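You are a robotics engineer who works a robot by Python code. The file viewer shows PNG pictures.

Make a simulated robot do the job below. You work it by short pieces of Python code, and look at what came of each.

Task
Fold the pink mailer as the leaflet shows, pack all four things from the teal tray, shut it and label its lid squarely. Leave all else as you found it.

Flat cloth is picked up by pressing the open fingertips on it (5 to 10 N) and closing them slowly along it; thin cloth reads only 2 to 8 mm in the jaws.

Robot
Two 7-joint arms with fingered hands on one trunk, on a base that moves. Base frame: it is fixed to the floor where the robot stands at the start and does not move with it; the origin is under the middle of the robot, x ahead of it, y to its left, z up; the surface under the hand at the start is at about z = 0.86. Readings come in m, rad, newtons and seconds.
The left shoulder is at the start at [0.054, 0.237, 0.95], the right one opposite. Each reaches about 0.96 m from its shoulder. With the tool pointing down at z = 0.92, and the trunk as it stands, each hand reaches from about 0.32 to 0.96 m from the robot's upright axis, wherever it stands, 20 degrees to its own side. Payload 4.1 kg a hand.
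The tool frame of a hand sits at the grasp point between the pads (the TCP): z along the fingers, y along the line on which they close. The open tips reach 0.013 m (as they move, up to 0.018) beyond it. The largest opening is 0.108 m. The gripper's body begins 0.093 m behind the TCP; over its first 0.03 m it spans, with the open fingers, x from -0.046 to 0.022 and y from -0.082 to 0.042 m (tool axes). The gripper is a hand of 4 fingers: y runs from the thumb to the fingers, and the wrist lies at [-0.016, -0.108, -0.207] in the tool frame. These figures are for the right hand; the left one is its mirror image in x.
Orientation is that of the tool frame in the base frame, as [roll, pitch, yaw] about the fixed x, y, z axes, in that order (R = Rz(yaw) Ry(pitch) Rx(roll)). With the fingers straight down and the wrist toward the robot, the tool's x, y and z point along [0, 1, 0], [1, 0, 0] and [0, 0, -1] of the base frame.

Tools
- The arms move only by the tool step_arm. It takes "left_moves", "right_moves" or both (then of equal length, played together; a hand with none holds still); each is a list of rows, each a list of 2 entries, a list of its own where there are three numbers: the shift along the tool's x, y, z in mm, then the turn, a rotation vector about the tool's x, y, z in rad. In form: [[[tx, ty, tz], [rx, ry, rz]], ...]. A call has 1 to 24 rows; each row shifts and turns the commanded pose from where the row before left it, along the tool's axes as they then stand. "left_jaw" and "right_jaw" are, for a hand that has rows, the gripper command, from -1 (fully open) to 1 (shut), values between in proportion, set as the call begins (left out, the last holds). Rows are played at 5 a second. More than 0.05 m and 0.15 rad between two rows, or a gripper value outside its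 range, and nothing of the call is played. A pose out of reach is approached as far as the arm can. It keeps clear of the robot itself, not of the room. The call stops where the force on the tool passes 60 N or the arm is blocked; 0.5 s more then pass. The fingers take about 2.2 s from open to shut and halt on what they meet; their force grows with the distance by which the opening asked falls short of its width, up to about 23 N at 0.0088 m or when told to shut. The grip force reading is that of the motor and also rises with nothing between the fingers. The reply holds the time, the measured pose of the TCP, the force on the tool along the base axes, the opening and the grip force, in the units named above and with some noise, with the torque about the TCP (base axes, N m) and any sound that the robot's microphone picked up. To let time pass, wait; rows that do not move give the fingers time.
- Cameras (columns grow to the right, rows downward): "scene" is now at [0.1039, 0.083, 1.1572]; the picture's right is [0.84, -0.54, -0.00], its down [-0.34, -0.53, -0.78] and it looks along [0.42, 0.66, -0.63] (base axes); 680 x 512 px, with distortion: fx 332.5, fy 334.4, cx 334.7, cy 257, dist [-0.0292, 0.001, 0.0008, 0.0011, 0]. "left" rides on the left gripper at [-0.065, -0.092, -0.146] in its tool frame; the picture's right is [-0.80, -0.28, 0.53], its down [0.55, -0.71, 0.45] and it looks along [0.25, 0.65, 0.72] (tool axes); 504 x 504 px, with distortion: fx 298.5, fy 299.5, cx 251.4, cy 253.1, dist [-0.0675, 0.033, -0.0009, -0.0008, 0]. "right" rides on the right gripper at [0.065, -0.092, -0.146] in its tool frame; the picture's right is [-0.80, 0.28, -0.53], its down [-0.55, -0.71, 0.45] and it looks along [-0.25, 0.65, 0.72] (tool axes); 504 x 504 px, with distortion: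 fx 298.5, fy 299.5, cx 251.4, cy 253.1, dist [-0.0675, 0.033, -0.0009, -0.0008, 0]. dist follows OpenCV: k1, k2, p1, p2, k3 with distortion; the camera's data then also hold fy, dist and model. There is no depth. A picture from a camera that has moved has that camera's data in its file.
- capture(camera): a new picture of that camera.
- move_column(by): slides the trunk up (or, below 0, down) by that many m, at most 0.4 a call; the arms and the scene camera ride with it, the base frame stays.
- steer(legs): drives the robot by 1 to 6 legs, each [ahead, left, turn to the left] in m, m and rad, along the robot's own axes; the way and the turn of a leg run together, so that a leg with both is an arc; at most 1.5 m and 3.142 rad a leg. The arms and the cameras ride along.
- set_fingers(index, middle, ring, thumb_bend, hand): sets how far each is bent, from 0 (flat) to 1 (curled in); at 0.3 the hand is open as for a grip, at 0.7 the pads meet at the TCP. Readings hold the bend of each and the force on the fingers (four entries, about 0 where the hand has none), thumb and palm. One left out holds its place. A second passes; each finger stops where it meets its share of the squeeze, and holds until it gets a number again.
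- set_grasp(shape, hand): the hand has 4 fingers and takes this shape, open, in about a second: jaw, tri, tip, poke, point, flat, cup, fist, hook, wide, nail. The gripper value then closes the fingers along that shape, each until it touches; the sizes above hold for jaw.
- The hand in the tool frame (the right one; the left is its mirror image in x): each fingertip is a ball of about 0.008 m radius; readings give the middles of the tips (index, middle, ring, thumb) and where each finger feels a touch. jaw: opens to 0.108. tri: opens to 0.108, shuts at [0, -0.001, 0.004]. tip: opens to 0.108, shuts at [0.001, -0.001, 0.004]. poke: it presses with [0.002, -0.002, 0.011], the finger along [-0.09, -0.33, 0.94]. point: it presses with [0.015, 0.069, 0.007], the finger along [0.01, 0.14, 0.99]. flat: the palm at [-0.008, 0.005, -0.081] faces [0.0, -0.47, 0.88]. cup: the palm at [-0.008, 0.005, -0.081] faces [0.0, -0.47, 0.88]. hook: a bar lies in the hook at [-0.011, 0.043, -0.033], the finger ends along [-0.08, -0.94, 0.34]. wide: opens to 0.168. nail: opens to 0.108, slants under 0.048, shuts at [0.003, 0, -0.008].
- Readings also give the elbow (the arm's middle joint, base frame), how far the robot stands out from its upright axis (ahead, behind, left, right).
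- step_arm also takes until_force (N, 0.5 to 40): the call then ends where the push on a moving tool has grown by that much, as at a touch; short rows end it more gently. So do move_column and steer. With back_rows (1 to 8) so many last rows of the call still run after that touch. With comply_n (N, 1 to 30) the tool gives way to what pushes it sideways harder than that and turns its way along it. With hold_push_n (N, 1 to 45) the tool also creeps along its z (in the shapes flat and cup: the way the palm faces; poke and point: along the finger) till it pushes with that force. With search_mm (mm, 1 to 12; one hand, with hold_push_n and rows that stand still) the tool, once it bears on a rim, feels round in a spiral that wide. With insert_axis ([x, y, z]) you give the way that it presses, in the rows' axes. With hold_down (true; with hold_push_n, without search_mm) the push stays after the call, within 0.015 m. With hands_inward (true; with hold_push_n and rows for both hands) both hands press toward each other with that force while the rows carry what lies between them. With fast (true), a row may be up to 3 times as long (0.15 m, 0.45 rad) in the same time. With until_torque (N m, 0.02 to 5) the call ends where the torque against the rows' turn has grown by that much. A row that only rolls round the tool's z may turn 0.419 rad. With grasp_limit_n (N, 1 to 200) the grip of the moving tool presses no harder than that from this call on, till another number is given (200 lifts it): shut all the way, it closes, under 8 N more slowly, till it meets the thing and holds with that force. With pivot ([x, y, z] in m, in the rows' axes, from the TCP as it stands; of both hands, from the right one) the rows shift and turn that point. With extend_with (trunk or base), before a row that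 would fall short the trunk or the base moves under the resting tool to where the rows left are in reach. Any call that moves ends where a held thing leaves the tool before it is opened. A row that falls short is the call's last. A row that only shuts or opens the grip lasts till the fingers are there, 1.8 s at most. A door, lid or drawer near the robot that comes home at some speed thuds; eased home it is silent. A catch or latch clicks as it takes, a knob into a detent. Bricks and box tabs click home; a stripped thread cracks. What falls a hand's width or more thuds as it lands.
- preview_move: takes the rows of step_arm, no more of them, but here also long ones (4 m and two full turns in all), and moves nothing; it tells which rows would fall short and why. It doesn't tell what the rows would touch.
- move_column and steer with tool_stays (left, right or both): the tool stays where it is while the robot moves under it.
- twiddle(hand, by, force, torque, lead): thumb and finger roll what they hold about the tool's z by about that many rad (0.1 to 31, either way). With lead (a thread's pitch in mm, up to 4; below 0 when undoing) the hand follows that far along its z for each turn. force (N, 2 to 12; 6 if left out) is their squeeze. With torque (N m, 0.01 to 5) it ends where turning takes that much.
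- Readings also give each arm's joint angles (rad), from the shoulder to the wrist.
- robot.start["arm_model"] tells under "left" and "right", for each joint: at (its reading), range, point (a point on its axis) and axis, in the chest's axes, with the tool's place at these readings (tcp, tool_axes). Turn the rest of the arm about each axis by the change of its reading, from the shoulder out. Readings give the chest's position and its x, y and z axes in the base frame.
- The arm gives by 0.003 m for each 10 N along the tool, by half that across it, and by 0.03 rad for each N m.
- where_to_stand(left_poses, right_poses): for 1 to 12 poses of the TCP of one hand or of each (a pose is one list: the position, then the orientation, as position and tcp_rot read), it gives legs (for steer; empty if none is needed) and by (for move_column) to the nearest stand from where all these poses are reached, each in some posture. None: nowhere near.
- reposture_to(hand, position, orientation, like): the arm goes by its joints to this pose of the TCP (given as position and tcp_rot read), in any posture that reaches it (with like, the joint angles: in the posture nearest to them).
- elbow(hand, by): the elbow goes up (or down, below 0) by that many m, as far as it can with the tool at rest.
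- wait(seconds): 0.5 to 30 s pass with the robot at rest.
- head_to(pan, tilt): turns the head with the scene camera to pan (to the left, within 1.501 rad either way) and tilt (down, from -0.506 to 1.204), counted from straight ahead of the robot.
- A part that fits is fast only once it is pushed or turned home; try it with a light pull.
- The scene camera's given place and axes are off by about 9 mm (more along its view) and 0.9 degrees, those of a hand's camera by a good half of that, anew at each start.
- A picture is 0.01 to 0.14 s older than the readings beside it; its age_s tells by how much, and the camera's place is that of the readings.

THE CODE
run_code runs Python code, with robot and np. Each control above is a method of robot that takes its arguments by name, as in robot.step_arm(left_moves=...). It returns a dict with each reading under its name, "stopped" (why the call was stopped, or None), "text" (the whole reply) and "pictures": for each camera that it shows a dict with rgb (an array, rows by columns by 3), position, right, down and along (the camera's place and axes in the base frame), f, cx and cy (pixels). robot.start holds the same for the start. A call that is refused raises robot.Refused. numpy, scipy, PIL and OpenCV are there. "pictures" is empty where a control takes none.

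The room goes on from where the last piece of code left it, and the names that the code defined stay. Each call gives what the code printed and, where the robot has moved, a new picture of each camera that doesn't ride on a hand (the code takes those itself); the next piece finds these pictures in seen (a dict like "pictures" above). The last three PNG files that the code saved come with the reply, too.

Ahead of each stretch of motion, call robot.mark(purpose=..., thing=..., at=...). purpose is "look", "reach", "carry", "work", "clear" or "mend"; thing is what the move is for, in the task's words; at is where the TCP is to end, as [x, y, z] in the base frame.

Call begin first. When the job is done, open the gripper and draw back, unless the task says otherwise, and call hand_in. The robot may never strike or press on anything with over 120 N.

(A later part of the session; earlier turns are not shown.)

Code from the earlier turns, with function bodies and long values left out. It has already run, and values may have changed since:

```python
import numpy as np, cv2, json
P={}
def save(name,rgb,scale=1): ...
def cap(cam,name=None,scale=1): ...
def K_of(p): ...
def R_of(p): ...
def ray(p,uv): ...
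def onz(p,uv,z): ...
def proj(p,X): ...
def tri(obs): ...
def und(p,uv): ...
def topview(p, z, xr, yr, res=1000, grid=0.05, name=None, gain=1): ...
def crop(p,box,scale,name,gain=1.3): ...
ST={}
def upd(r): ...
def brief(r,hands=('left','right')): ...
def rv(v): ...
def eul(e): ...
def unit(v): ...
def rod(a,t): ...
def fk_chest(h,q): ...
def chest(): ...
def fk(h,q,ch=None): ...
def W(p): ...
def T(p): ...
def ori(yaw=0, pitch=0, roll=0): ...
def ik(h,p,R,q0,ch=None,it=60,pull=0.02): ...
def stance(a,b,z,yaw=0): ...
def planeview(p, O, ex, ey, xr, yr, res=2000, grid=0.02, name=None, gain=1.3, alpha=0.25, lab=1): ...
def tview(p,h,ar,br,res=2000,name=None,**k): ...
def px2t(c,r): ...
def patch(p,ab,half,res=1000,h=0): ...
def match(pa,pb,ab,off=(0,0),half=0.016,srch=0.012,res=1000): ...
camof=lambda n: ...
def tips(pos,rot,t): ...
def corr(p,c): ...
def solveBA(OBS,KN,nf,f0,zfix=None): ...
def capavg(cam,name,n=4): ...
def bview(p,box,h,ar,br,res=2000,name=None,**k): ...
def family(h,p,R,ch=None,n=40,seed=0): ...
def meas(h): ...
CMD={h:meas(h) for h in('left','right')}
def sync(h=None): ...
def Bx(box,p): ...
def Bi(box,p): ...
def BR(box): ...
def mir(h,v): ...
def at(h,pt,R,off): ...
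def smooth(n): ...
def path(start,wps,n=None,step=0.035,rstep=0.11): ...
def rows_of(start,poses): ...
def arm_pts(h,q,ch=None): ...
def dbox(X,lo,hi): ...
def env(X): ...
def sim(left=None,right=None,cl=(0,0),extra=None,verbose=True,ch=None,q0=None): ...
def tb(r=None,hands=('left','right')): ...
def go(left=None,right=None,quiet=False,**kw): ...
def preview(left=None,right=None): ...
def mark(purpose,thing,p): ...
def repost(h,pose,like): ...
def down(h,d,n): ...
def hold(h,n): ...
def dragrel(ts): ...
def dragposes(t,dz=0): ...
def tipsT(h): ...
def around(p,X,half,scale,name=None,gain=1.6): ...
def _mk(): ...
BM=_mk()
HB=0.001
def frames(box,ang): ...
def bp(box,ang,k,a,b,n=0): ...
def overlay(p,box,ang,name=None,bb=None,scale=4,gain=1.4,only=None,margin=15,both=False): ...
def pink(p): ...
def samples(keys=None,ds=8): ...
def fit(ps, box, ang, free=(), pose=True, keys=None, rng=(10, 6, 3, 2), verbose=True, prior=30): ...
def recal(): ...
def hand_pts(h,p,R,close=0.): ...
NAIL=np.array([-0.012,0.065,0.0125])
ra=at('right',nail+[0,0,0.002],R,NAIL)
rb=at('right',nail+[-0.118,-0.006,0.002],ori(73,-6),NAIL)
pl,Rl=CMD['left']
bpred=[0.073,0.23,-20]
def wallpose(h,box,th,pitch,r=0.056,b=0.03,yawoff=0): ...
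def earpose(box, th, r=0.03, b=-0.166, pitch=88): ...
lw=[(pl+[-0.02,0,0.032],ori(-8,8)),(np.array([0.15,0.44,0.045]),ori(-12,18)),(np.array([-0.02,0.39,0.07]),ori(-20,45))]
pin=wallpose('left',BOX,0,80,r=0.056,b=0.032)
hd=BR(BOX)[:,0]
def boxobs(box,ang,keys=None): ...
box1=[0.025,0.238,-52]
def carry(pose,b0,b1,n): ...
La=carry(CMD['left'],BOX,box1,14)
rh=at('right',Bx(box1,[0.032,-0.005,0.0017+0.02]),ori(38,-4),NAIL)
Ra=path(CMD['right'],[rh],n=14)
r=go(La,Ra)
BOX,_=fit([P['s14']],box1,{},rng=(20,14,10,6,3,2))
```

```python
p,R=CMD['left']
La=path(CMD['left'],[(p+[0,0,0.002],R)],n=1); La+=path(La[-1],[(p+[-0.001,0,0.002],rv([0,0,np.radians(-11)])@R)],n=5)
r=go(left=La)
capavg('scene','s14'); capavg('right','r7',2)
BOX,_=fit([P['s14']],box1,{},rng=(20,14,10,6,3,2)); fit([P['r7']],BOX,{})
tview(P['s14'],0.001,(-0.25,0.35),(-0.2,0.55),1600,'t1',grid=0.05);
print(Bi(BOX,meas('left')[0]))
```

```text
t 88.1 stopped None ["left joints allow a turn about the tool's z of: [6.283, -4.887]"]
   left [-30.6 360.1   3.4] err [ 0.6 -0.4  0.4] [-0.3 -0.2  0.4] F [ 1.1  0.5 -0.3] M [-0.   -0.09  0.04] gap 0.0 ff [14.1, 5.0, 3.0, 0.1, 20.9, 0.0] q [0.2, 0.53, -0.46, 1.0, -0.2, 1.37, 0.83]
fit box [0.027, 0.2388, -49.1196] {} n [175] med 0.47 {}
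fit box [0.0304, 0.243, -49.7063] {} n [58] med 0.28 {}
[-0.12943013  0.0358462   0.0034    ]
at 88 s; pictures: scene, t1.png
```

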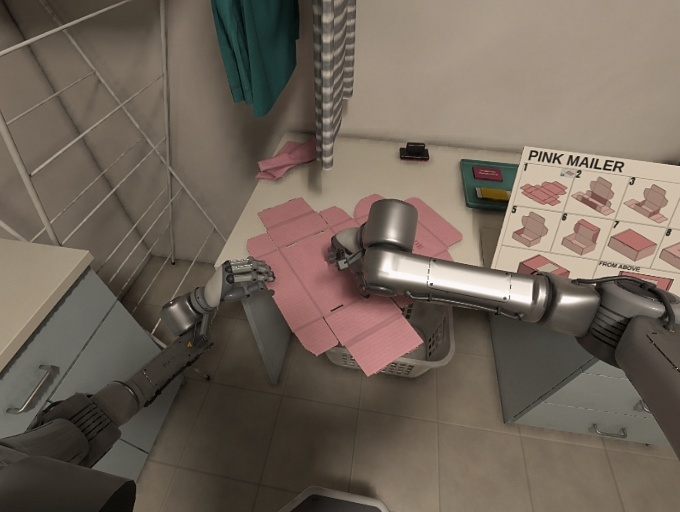

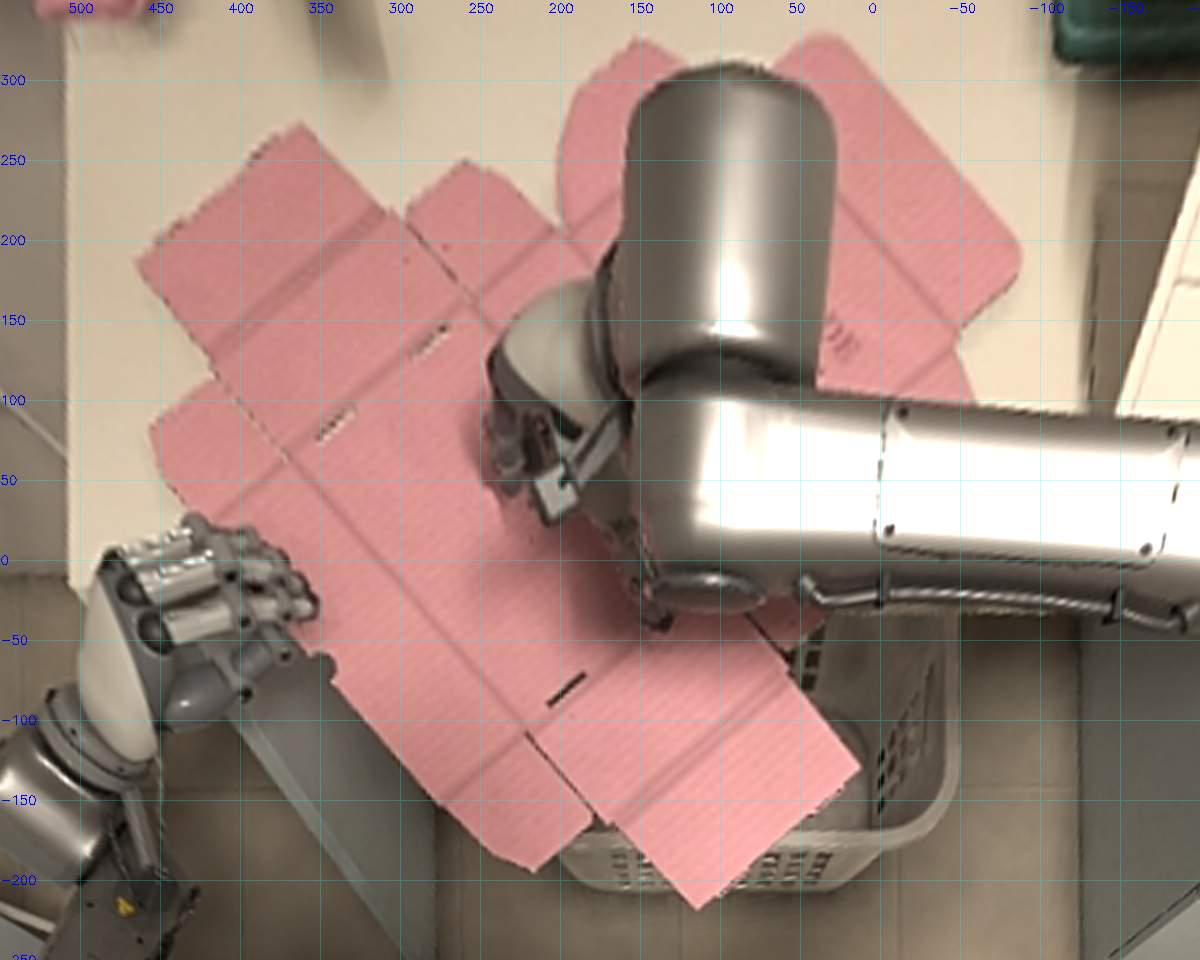

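```python
BOX=[0.0285,0.2405,-49.3]
rh=at('right',Bx(BOX,[0.032,0.0,0.0017-0.006]),ori(40,-4),NAIL)
mark('work','base of the pink mailer (hold)',rh[0])
r=go(right=path(CMD['right'],[(rh[0]+[0,0,0.01],rh[1]),rh],n=6))
pb=Bi(BOX,CMD['left'][0]); r0=-pb[0]-0.0745; print(pb,r0)
def arcL(th,r=r0,b=pb[1],n=0.001):
    t=np.radians(th); tw=-13.7*max(0,1-th/70)
    Rh=rod(np.array([0,1.,0]),t)
    return Bx(BOX,np.array([-0.0745,b,HB])+Rh@np.array([-r,0,n])), BR(BOX)@Rh@ori(tw,80+0.16*th)
ths=smooth(16)*105
La=[arcL(t) for t in ths]
q=sim(La,[CMD['right']]*16,cl=(1,0),extra=lambda X,i:boxobs(BOX,{'front':ths[i]},['front','efR','efL'])(X))
preview(La)
```

```text
t 89.8 stopped None ["right joints allow a turn about the tool's z of: [2.269, -2.269]"]
   right [ -5.6 187.5  16.6] err [1.7 3.2 3.9] [ 0.6 -1.  -0. ] F [-1.7 -2.6  9.1] M [ 0.29 -0.52 -0.05] gap 0.1028 ff [0.1, 9.6, 0.0, 0.0, 0.0, 0.0] q [0.97, 0.47, -1.27, 1.81, 0.6, -1.15, 0.88]
[-0.12988683  0.03307002  0.003     ] 0.055386829236571136
  n 16 joint margin {'left': (np.float64(0.16), 15), 'right': (np.float64(0.72), 15)} {'left': [1.73, 0.93, -2.4, 1.65, -0.52, 0.14, 2.36], 'right': [0.99, 0.46, -1.29, 1.79, 0.62, -1.14, 0.88]}
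   l:table 5@0 ring | l:front -2@15 thumb | r:table -4@0 middle | hands 38@15 index/index
every row is in reach
left fingertips at the last pose, as now bent (base frame): [[0.152, 0.386, 0.912], [0.159, 0.397, 0.912], [0.167, 0.413, 0.915], [0.142, 0.394, 0.914]]
at 90 s; pictures: scene
```

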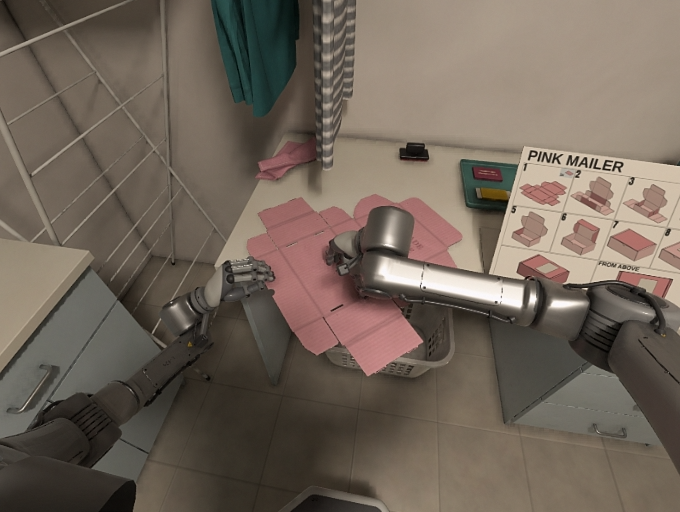

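```python
mark('work','front wall of the pink mailer',La[-1][0])
r=go(left=La+[La[-1]]*2,grasp_limit_n=10); tb(None,('right',)); print(r.get('left_touch'))
capavg('scene','s15'); capavg('right','r8',2)
ANG={'front':105}
BOX2,ANG=fit([P['s15'],P['r8']],BOX,ANG,free=('front',),rng=(6,4,3,2))
overlay(P['s15'],BOX2,ANG,'c1',scale=4,margin=50);
overlay(P['r8'],BOX2,ANG,'c2',scale=2,bb=(0,0,504,504));
```

```text
t 93.9 stopped None ["left joints allow a turn about the tool's z of: [4.014, -0.175]"]
   left [ 16.2 306.1  58.6] err [ 1.2 -0.9  4.4] [-0.4  0.   0.3] F [-1.4  3.5  5.3] M [0.04 0.01 0.01] gap 0.0007 ff [3.3, 1.6, 0.6, 0.0, 9.2, 0.0] q [1.72, 0.95, -2.36, 1.64, -0.67, 0.18, 2.5]
   right [ -4.7 183.9  17.6] err [ 2.7 -0.4  4.9] [ 0.5 -1.4 -0.6] F [ 2.  -3.9  9.7] M [ 0.3  -0.6  -0.27] gap 0.1039 ff [0.0, 10.1, 0.1, 0.1, 0.0, 0.1] q [0.97, 0.47, -1.27, 1.81, 0.59, -1.15, 0.88]
[[-0.0087, -0.0005, 0.0036], [0.0098, 0.0002, 0.0032], [0.0265, 0.0007, 0.0001], [-0.0007, -0.0033, 0.0027]]
fit box [0.0299, 0.2373, -49.3327] {'front': np.float64(102.2)} n [214, 32] med 0.4 {'front': 31}
at 94 s; pictures: scene, c1.png, c2.png
```

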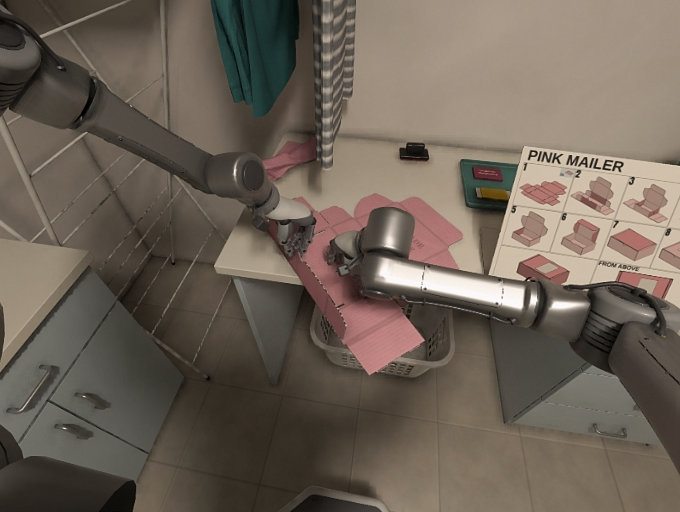

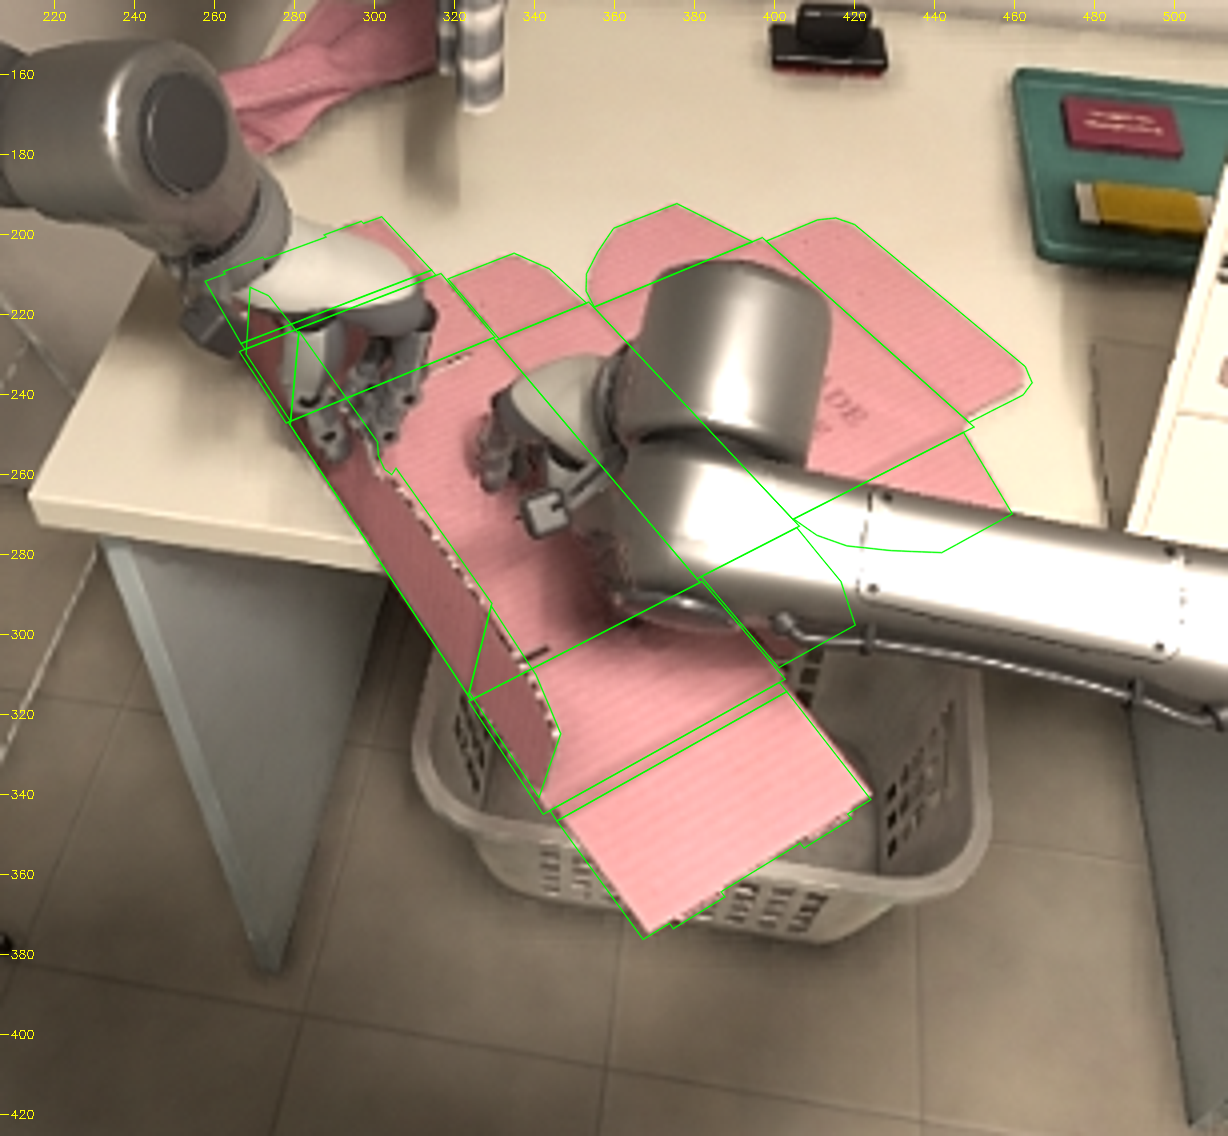

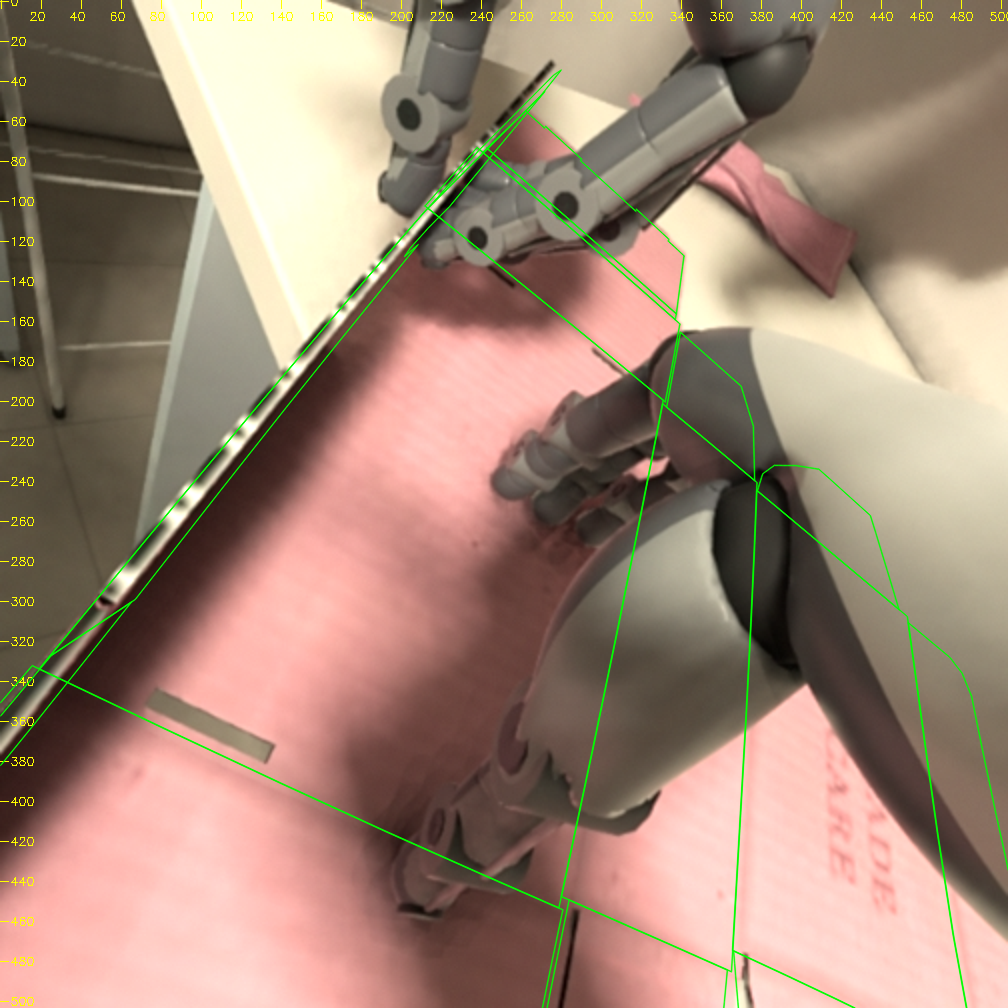

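```python
r=go(left=[arcL(t,r=0.058) for t in(102,98,94,90,88)],left_jaw=0.05); tb(None,('right',)); print(r.get('left_touch'))
capavg('scene','s16'); capavg('right','r9',2); capavg('left','l9',2)
BOX2,ANG=fit([P['s16'],P['r9']],BOX2,{'front':85},free=('front',),rng=(8,6,4,3,2))
overlay(P['s16'],BOX2,ANG,'c1',scale=4,margin=50);
overlay(P['r9'],BOX2,ANG,'c2',scale=2,bb=(0,0,504,504));
overlay(P['l9'],BOX2,ANG,'c3',scale=2,bb=(0,0,504,504));
```

```text
t 95.4 stopped None ["left joints allow a turn about the tool's z of: [6.283, -2.269]"]
   left [  5.2 319.2  61.1] err [ 0.9 -0.1  2.1] [-0.1 -0.2 -0.1] F [ 0.2  0.2 -0.5] M [-0.01  0.02  0.  ] gap 0.0563 ff [0.1, 0.0, 0.0, 0.0, 0.5, 0.0] q [1.45, 1.17, -2.06, 1.75, -0.74, 0.05, 2.3]
   right [ -5.4 184.7  16.7] err [1.9 0.4 4. ] [ 0.8 -1.4 -0.4] F [ 2.3 -2.5 10. ] M [ 0.37 -0.63 -0.14] gap 0.1039 ff [0.1, 10.8, 0.0, 0.0, 0.1, 0.0] q [0.97, 0.47, -1.27, 1.81, 0.59, -1.15, 0.88]
[None, None, None, [0.0038, -0.0322, -0.0033]]
fit box [0.0309, 0.238, -49.5859] {'front': np.float64(82.6)} n [142, 31] med 0.5 {'front': 4}
at 96 s; pictures: scene, c1.png, c2.png, c3.png
```

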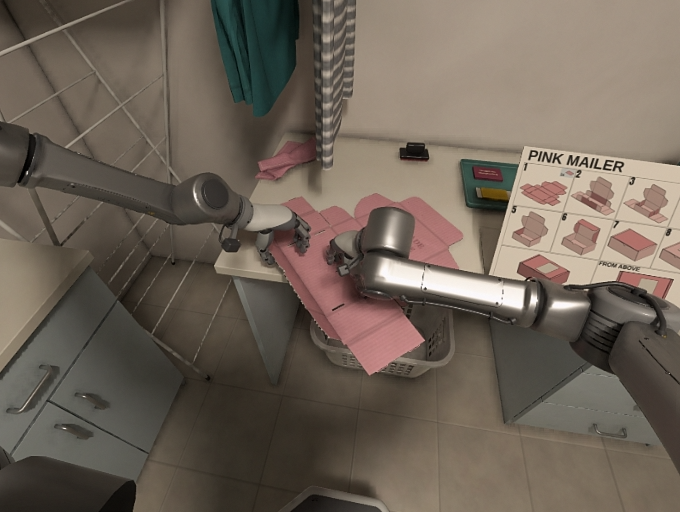

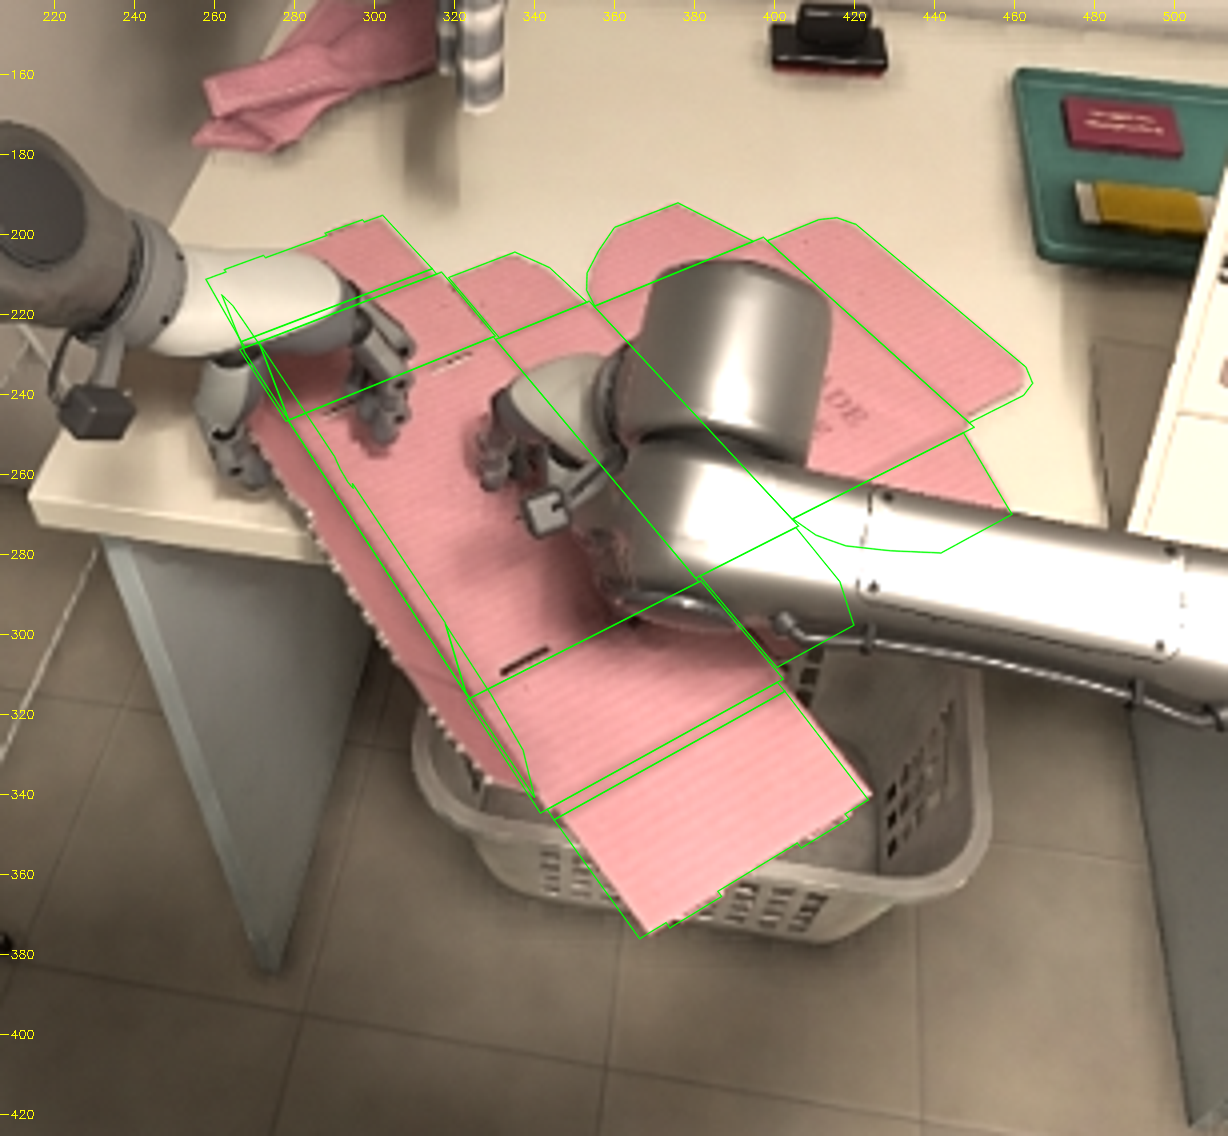

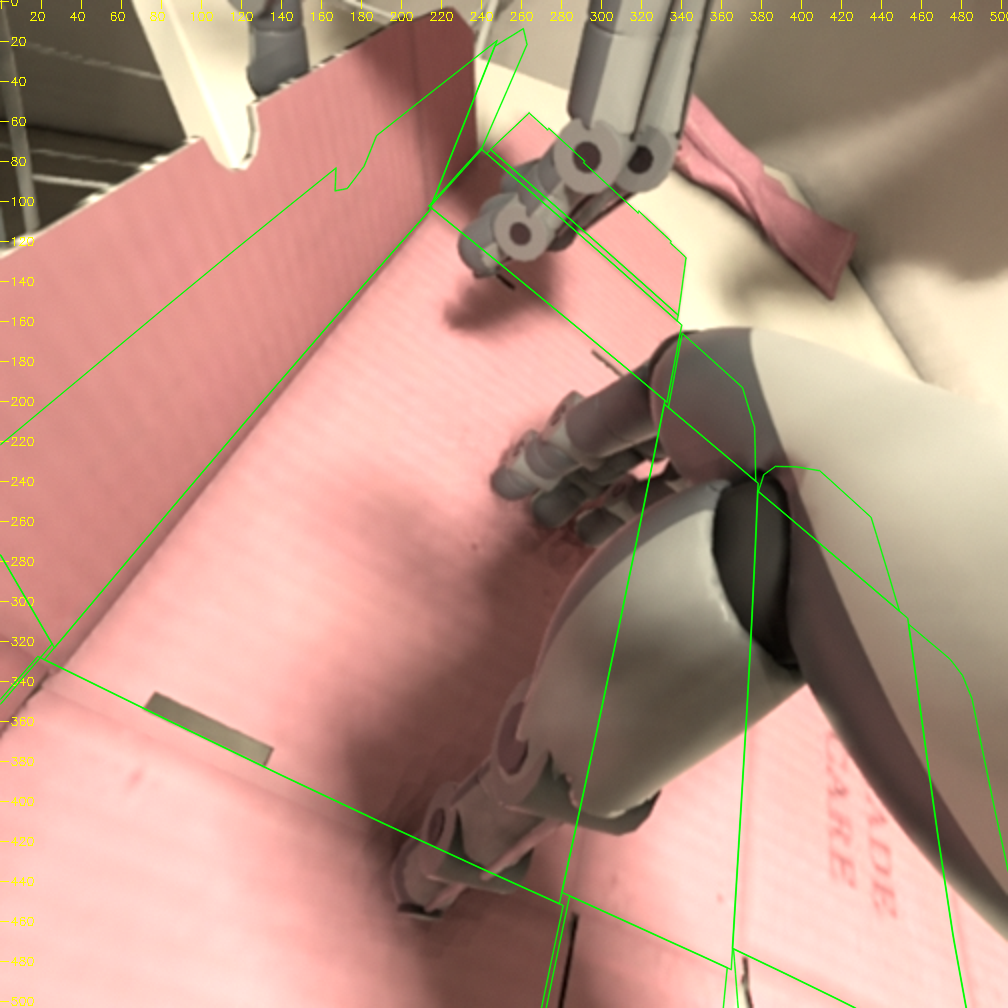

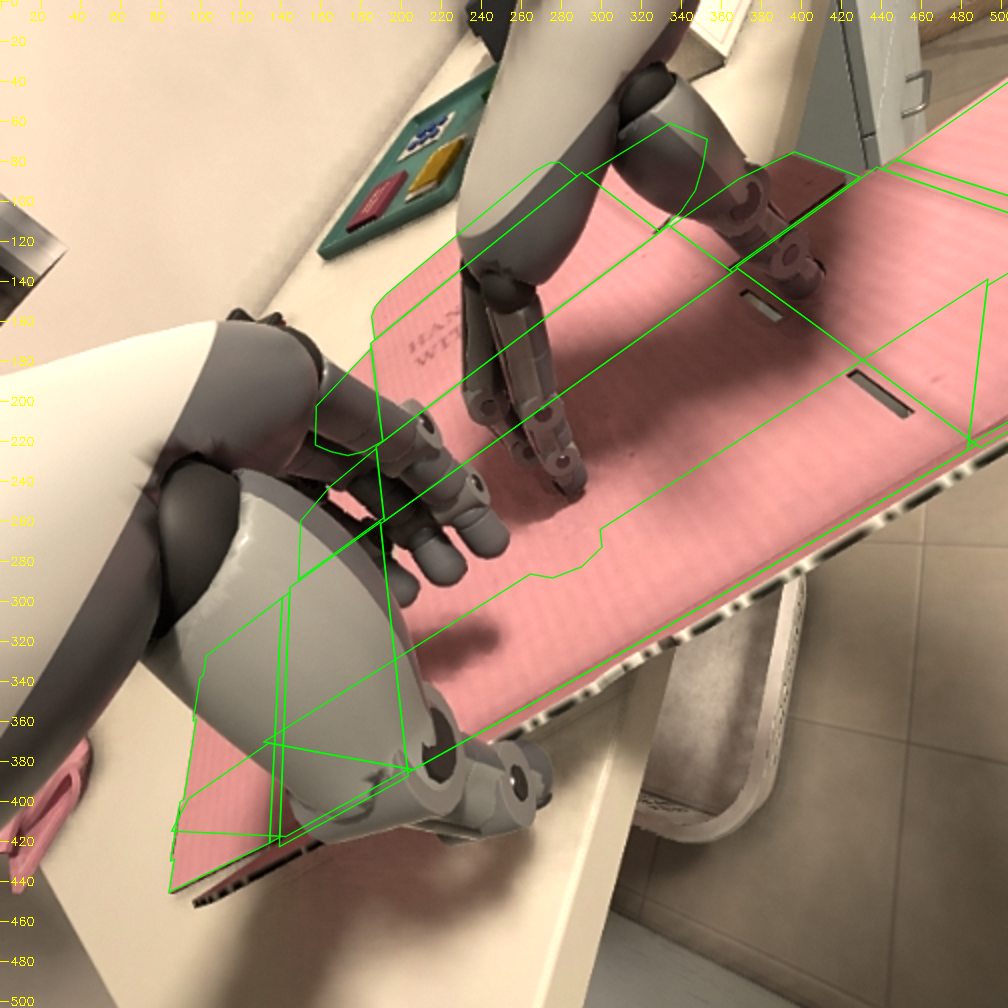

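```python
BOX=[0.0305,0.238,-49.5]
_,A_=fit([P['s16'],P['r9'],P['l9']],BOX,{'front':56},free=('front',),pose=False,keys=['front','efR','efL'],rng=(6,4,3,2))
def tipT(h,i):
    p,R=meas(h); return p+R@np.array(ST[h+'_fingertips'][i])
TB=mir('left',ST['left_fingertips'][3]); print(TB,Bi(BOX,tipT('left',3)))
def pushF(th,r=0.058,b=0.052,pitch=12,n=0.0095):
    Rh=rod(np.array([0,1.,0]),np.radians(th))
    return at('left',Bx(BOX,np.array([-0.0745,b,HB])+Rh@np.array([-r,0,-n])),BR(BOX)@ori(0,pitch),TB)
ths=56+smooth(10)*(143-56)
La=[pushF(t,b=0.04+0.012*min(1,(t-56)/30),r=0.064-0.006*min(1,(t-56)/40),pitch=6+8*(t-56)/87) for t in ths]
q=sim(La,[CMD['right']]*10,cl=(0.5,0),extra=lambda X,i:boxobs(BOX,{'front':ths[i]},['front','efR','efL'])(X))
r=go(left=La+[La[-1]]*4); tb(None,('right',)); print(r.get('left_touch'))
capavg('scene','s17'); capavg('right','r10',2); capavg('left','l10',2)
BOX2,_=fit([P['s17']],BOX,{'front':140},keys=['lid','tuck','inL','inR','outL','outR','dustL','dustR','ebL'],rng=(6,4,3,2))
overlay(P['s17'],BOX2,{'front':140},'c1',scale=4,margin=50);
overlay(P['r10'],BOX2,{'front':140},'c2',scale=2,bb=(0,0,504,504));
overlay(P['l10'],BOX2,{'front':140},'c3',scale=2,bb=(0,0,504,504));
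```

```text
fit box [0.0305, 0.238, -49.5] {'front': np.float64(58.1)} n [16, 6, 19] med 0.99 {'front': 31}
[-0.0043 -0.0384  0.0013] [-0.11622443  0.03777698  0.05561647]
  n 10 joint margin {'left': (np.float64(0.56), 0), 'right': (np.float64(0.72), 9)} {'left': [1.24, 1.04, -1.77, 1.57, -0.62, 0.07, 2.12], 'right': [0.99, 0.47, -1.29, 1.79, 0.62, -1.14, 0.88]}
   l:table 34@9 thumb | l:front -5@0 thumb | r:table -4@0 middle | r:front 14@9 index | r:efR 25@9 thumb | hands 19@9 index/ring
t 98.8 stopped None ["left joints allow a turn about the tool's z of: [6.283, -2.618]"]
   left [ 68.7 266.7  57.2] err [-0.1 -0.   3.2] [0.5 0.3 0.2] F [-5.5  4.5  7.3] M [0.23 0.21 0.09] gap 0.052 ff [0.1, 0.0, 0.1, 0.0, 9.8, 0.0] q [1.28, 1.04, -1.8, 1.57, -0.67, 0.07, 2.18]
   right [ -5.9 185.6  19.3] err [1.4 1.3 6.6] [ 0.5 -1.3 -0.2] F [ 1.7 -1.6 10.1] M [ 0.31 -0.61 -0.15] gap 0.1039 ff [0.0, 10.3, 0.1, 0.0, 0.0, 0.0] q [0.97, 0.47, -1.27, 1.81, 0.59, -1.15, 0.88]
[None, None, None, [0.0036, -0.0355, 0.0101]]
fit box [0.0293, 0.237, -49.0054] {} n [133] med 0.48 {}
at 99 s; pictures: scene, c1.png, c2.png, c3.png
```

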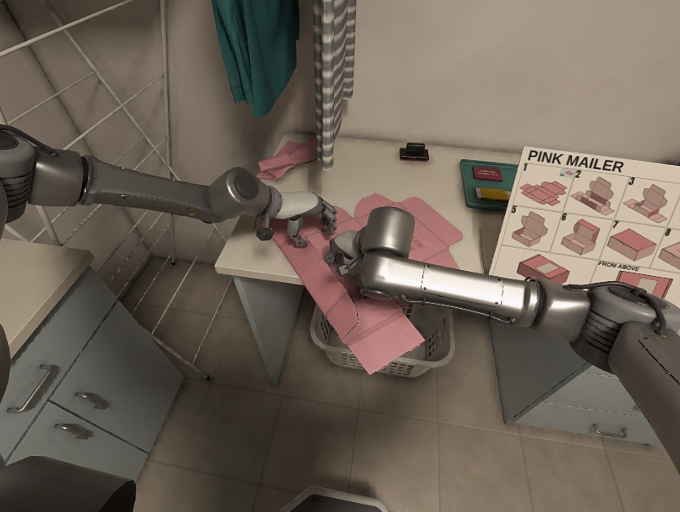

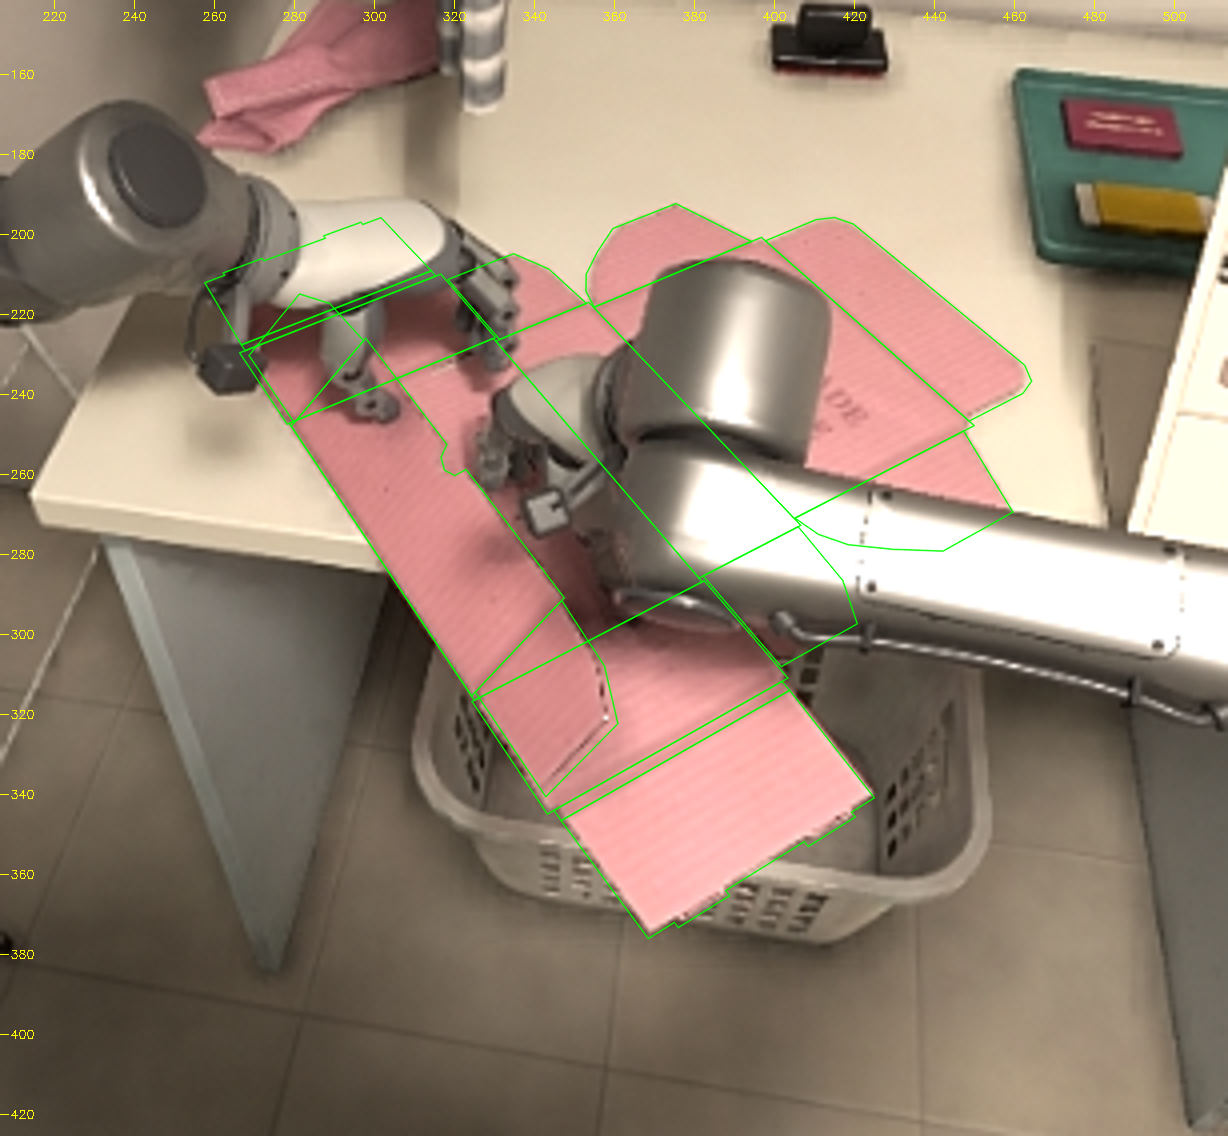

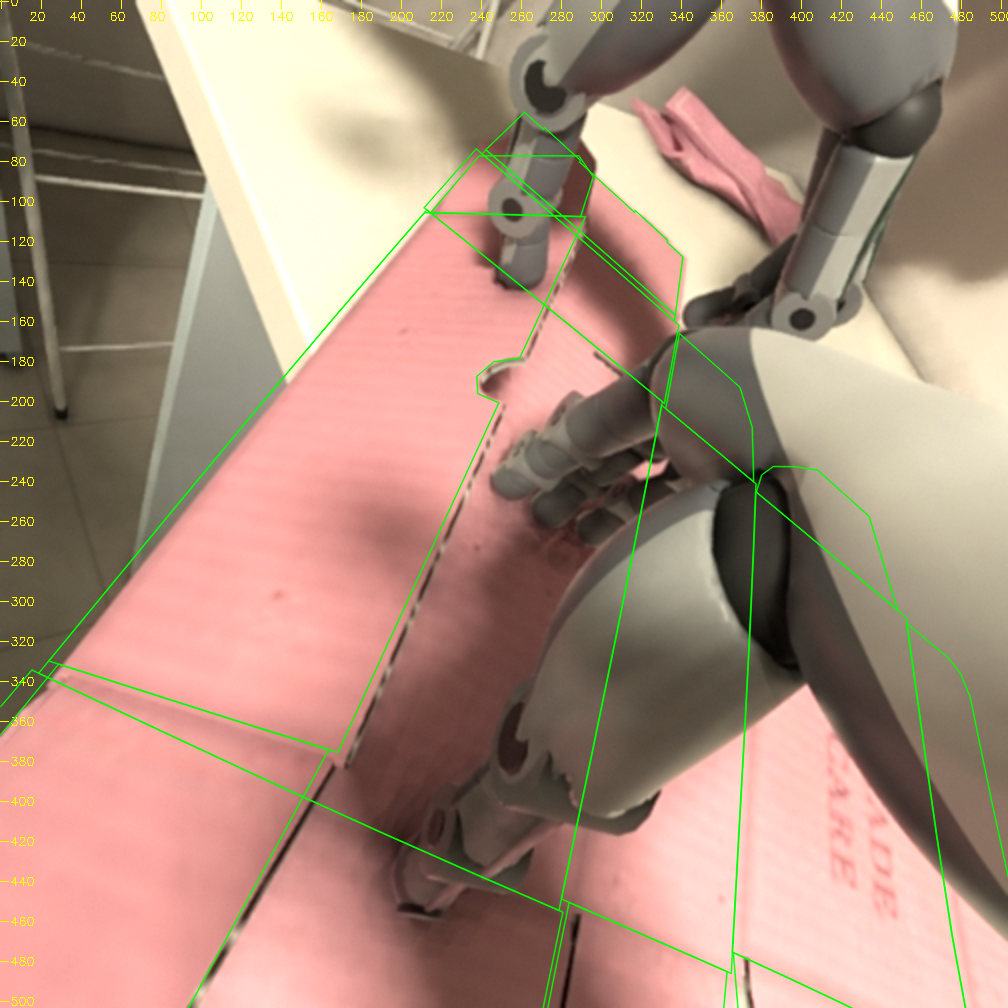

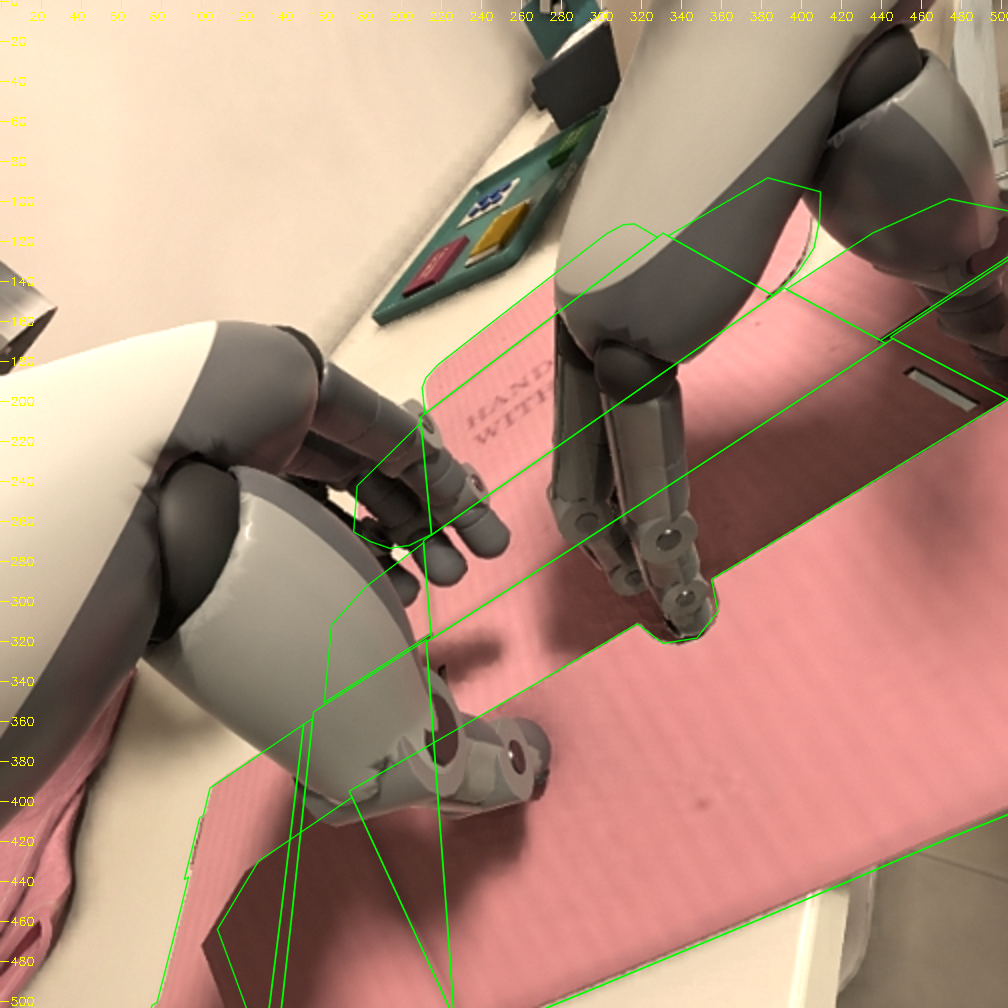

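```python
La=[pushF(t,b=0.052,r=0.06,pitch=6+8*(t-56)/87) for t in 143-smooth(6)*(143-66)]
r=go(left=La,left_jaw=-0.3); tb(None,('right',)); print(r.get('left_touch'))
capavg('scene','s18'); capavg('right','r11',2); capavg('left','l11',2)
BOX2,_=fit([P['s18']],BOX,{'front':90},keys=['lid','tuck','inL','inR','outL','outR','dustL','dustR','ebL'],rng=(6,4,3,2))
overlay(P['s18'],BOX2,{'front':80},'c1',scale=4,margin=50);
overlay(P['r11'],BOX2,{'front':80},'c2',scale=2,bb=(0,0,504,504));
overlay(P['l11'],BOX2,{'front':80},'c3',scale=2,bb=(0,0,504,504));
```

```text
t 100.5 stopped None ["left joints allow a turn about the tool's z of: [6.283, -2.269]"]
   left [ 22.1 322.1  59.1] err [0.6 0.2 1.2] [-0.2 -0.1  0.1] F [0.5 0.4 0.5] M [-0.01  0.01  0.01] gap 0.0703 ff [0.0, 0.0, 0.0, 0.0, 0.1, 0.0] q [1.38, 1.17, -1.97, 1.7, -0.69, 0.09, 2.22]
   right [ -5.4 185.6  19.1] err [1.9 1.3 6.4] [ 0.8 -1.3 -0.1] F [ 1.7 -0.3 10.6] M [ 0.32 -0.63 -0.1 ] gap 0.1041 ff [0.0, 10.4, 0.0, 0.0, 0.0, 0.0] q [0.97, 0.47, -1.27, 1.81, 0.59, -1.15, 0.88]
None
fit box [0.0289, 0.2368, -48.9501] {} n [143] med 0.28 {}
at 100 s; pictures: scene, c1.png, c2.png, c3.png
```

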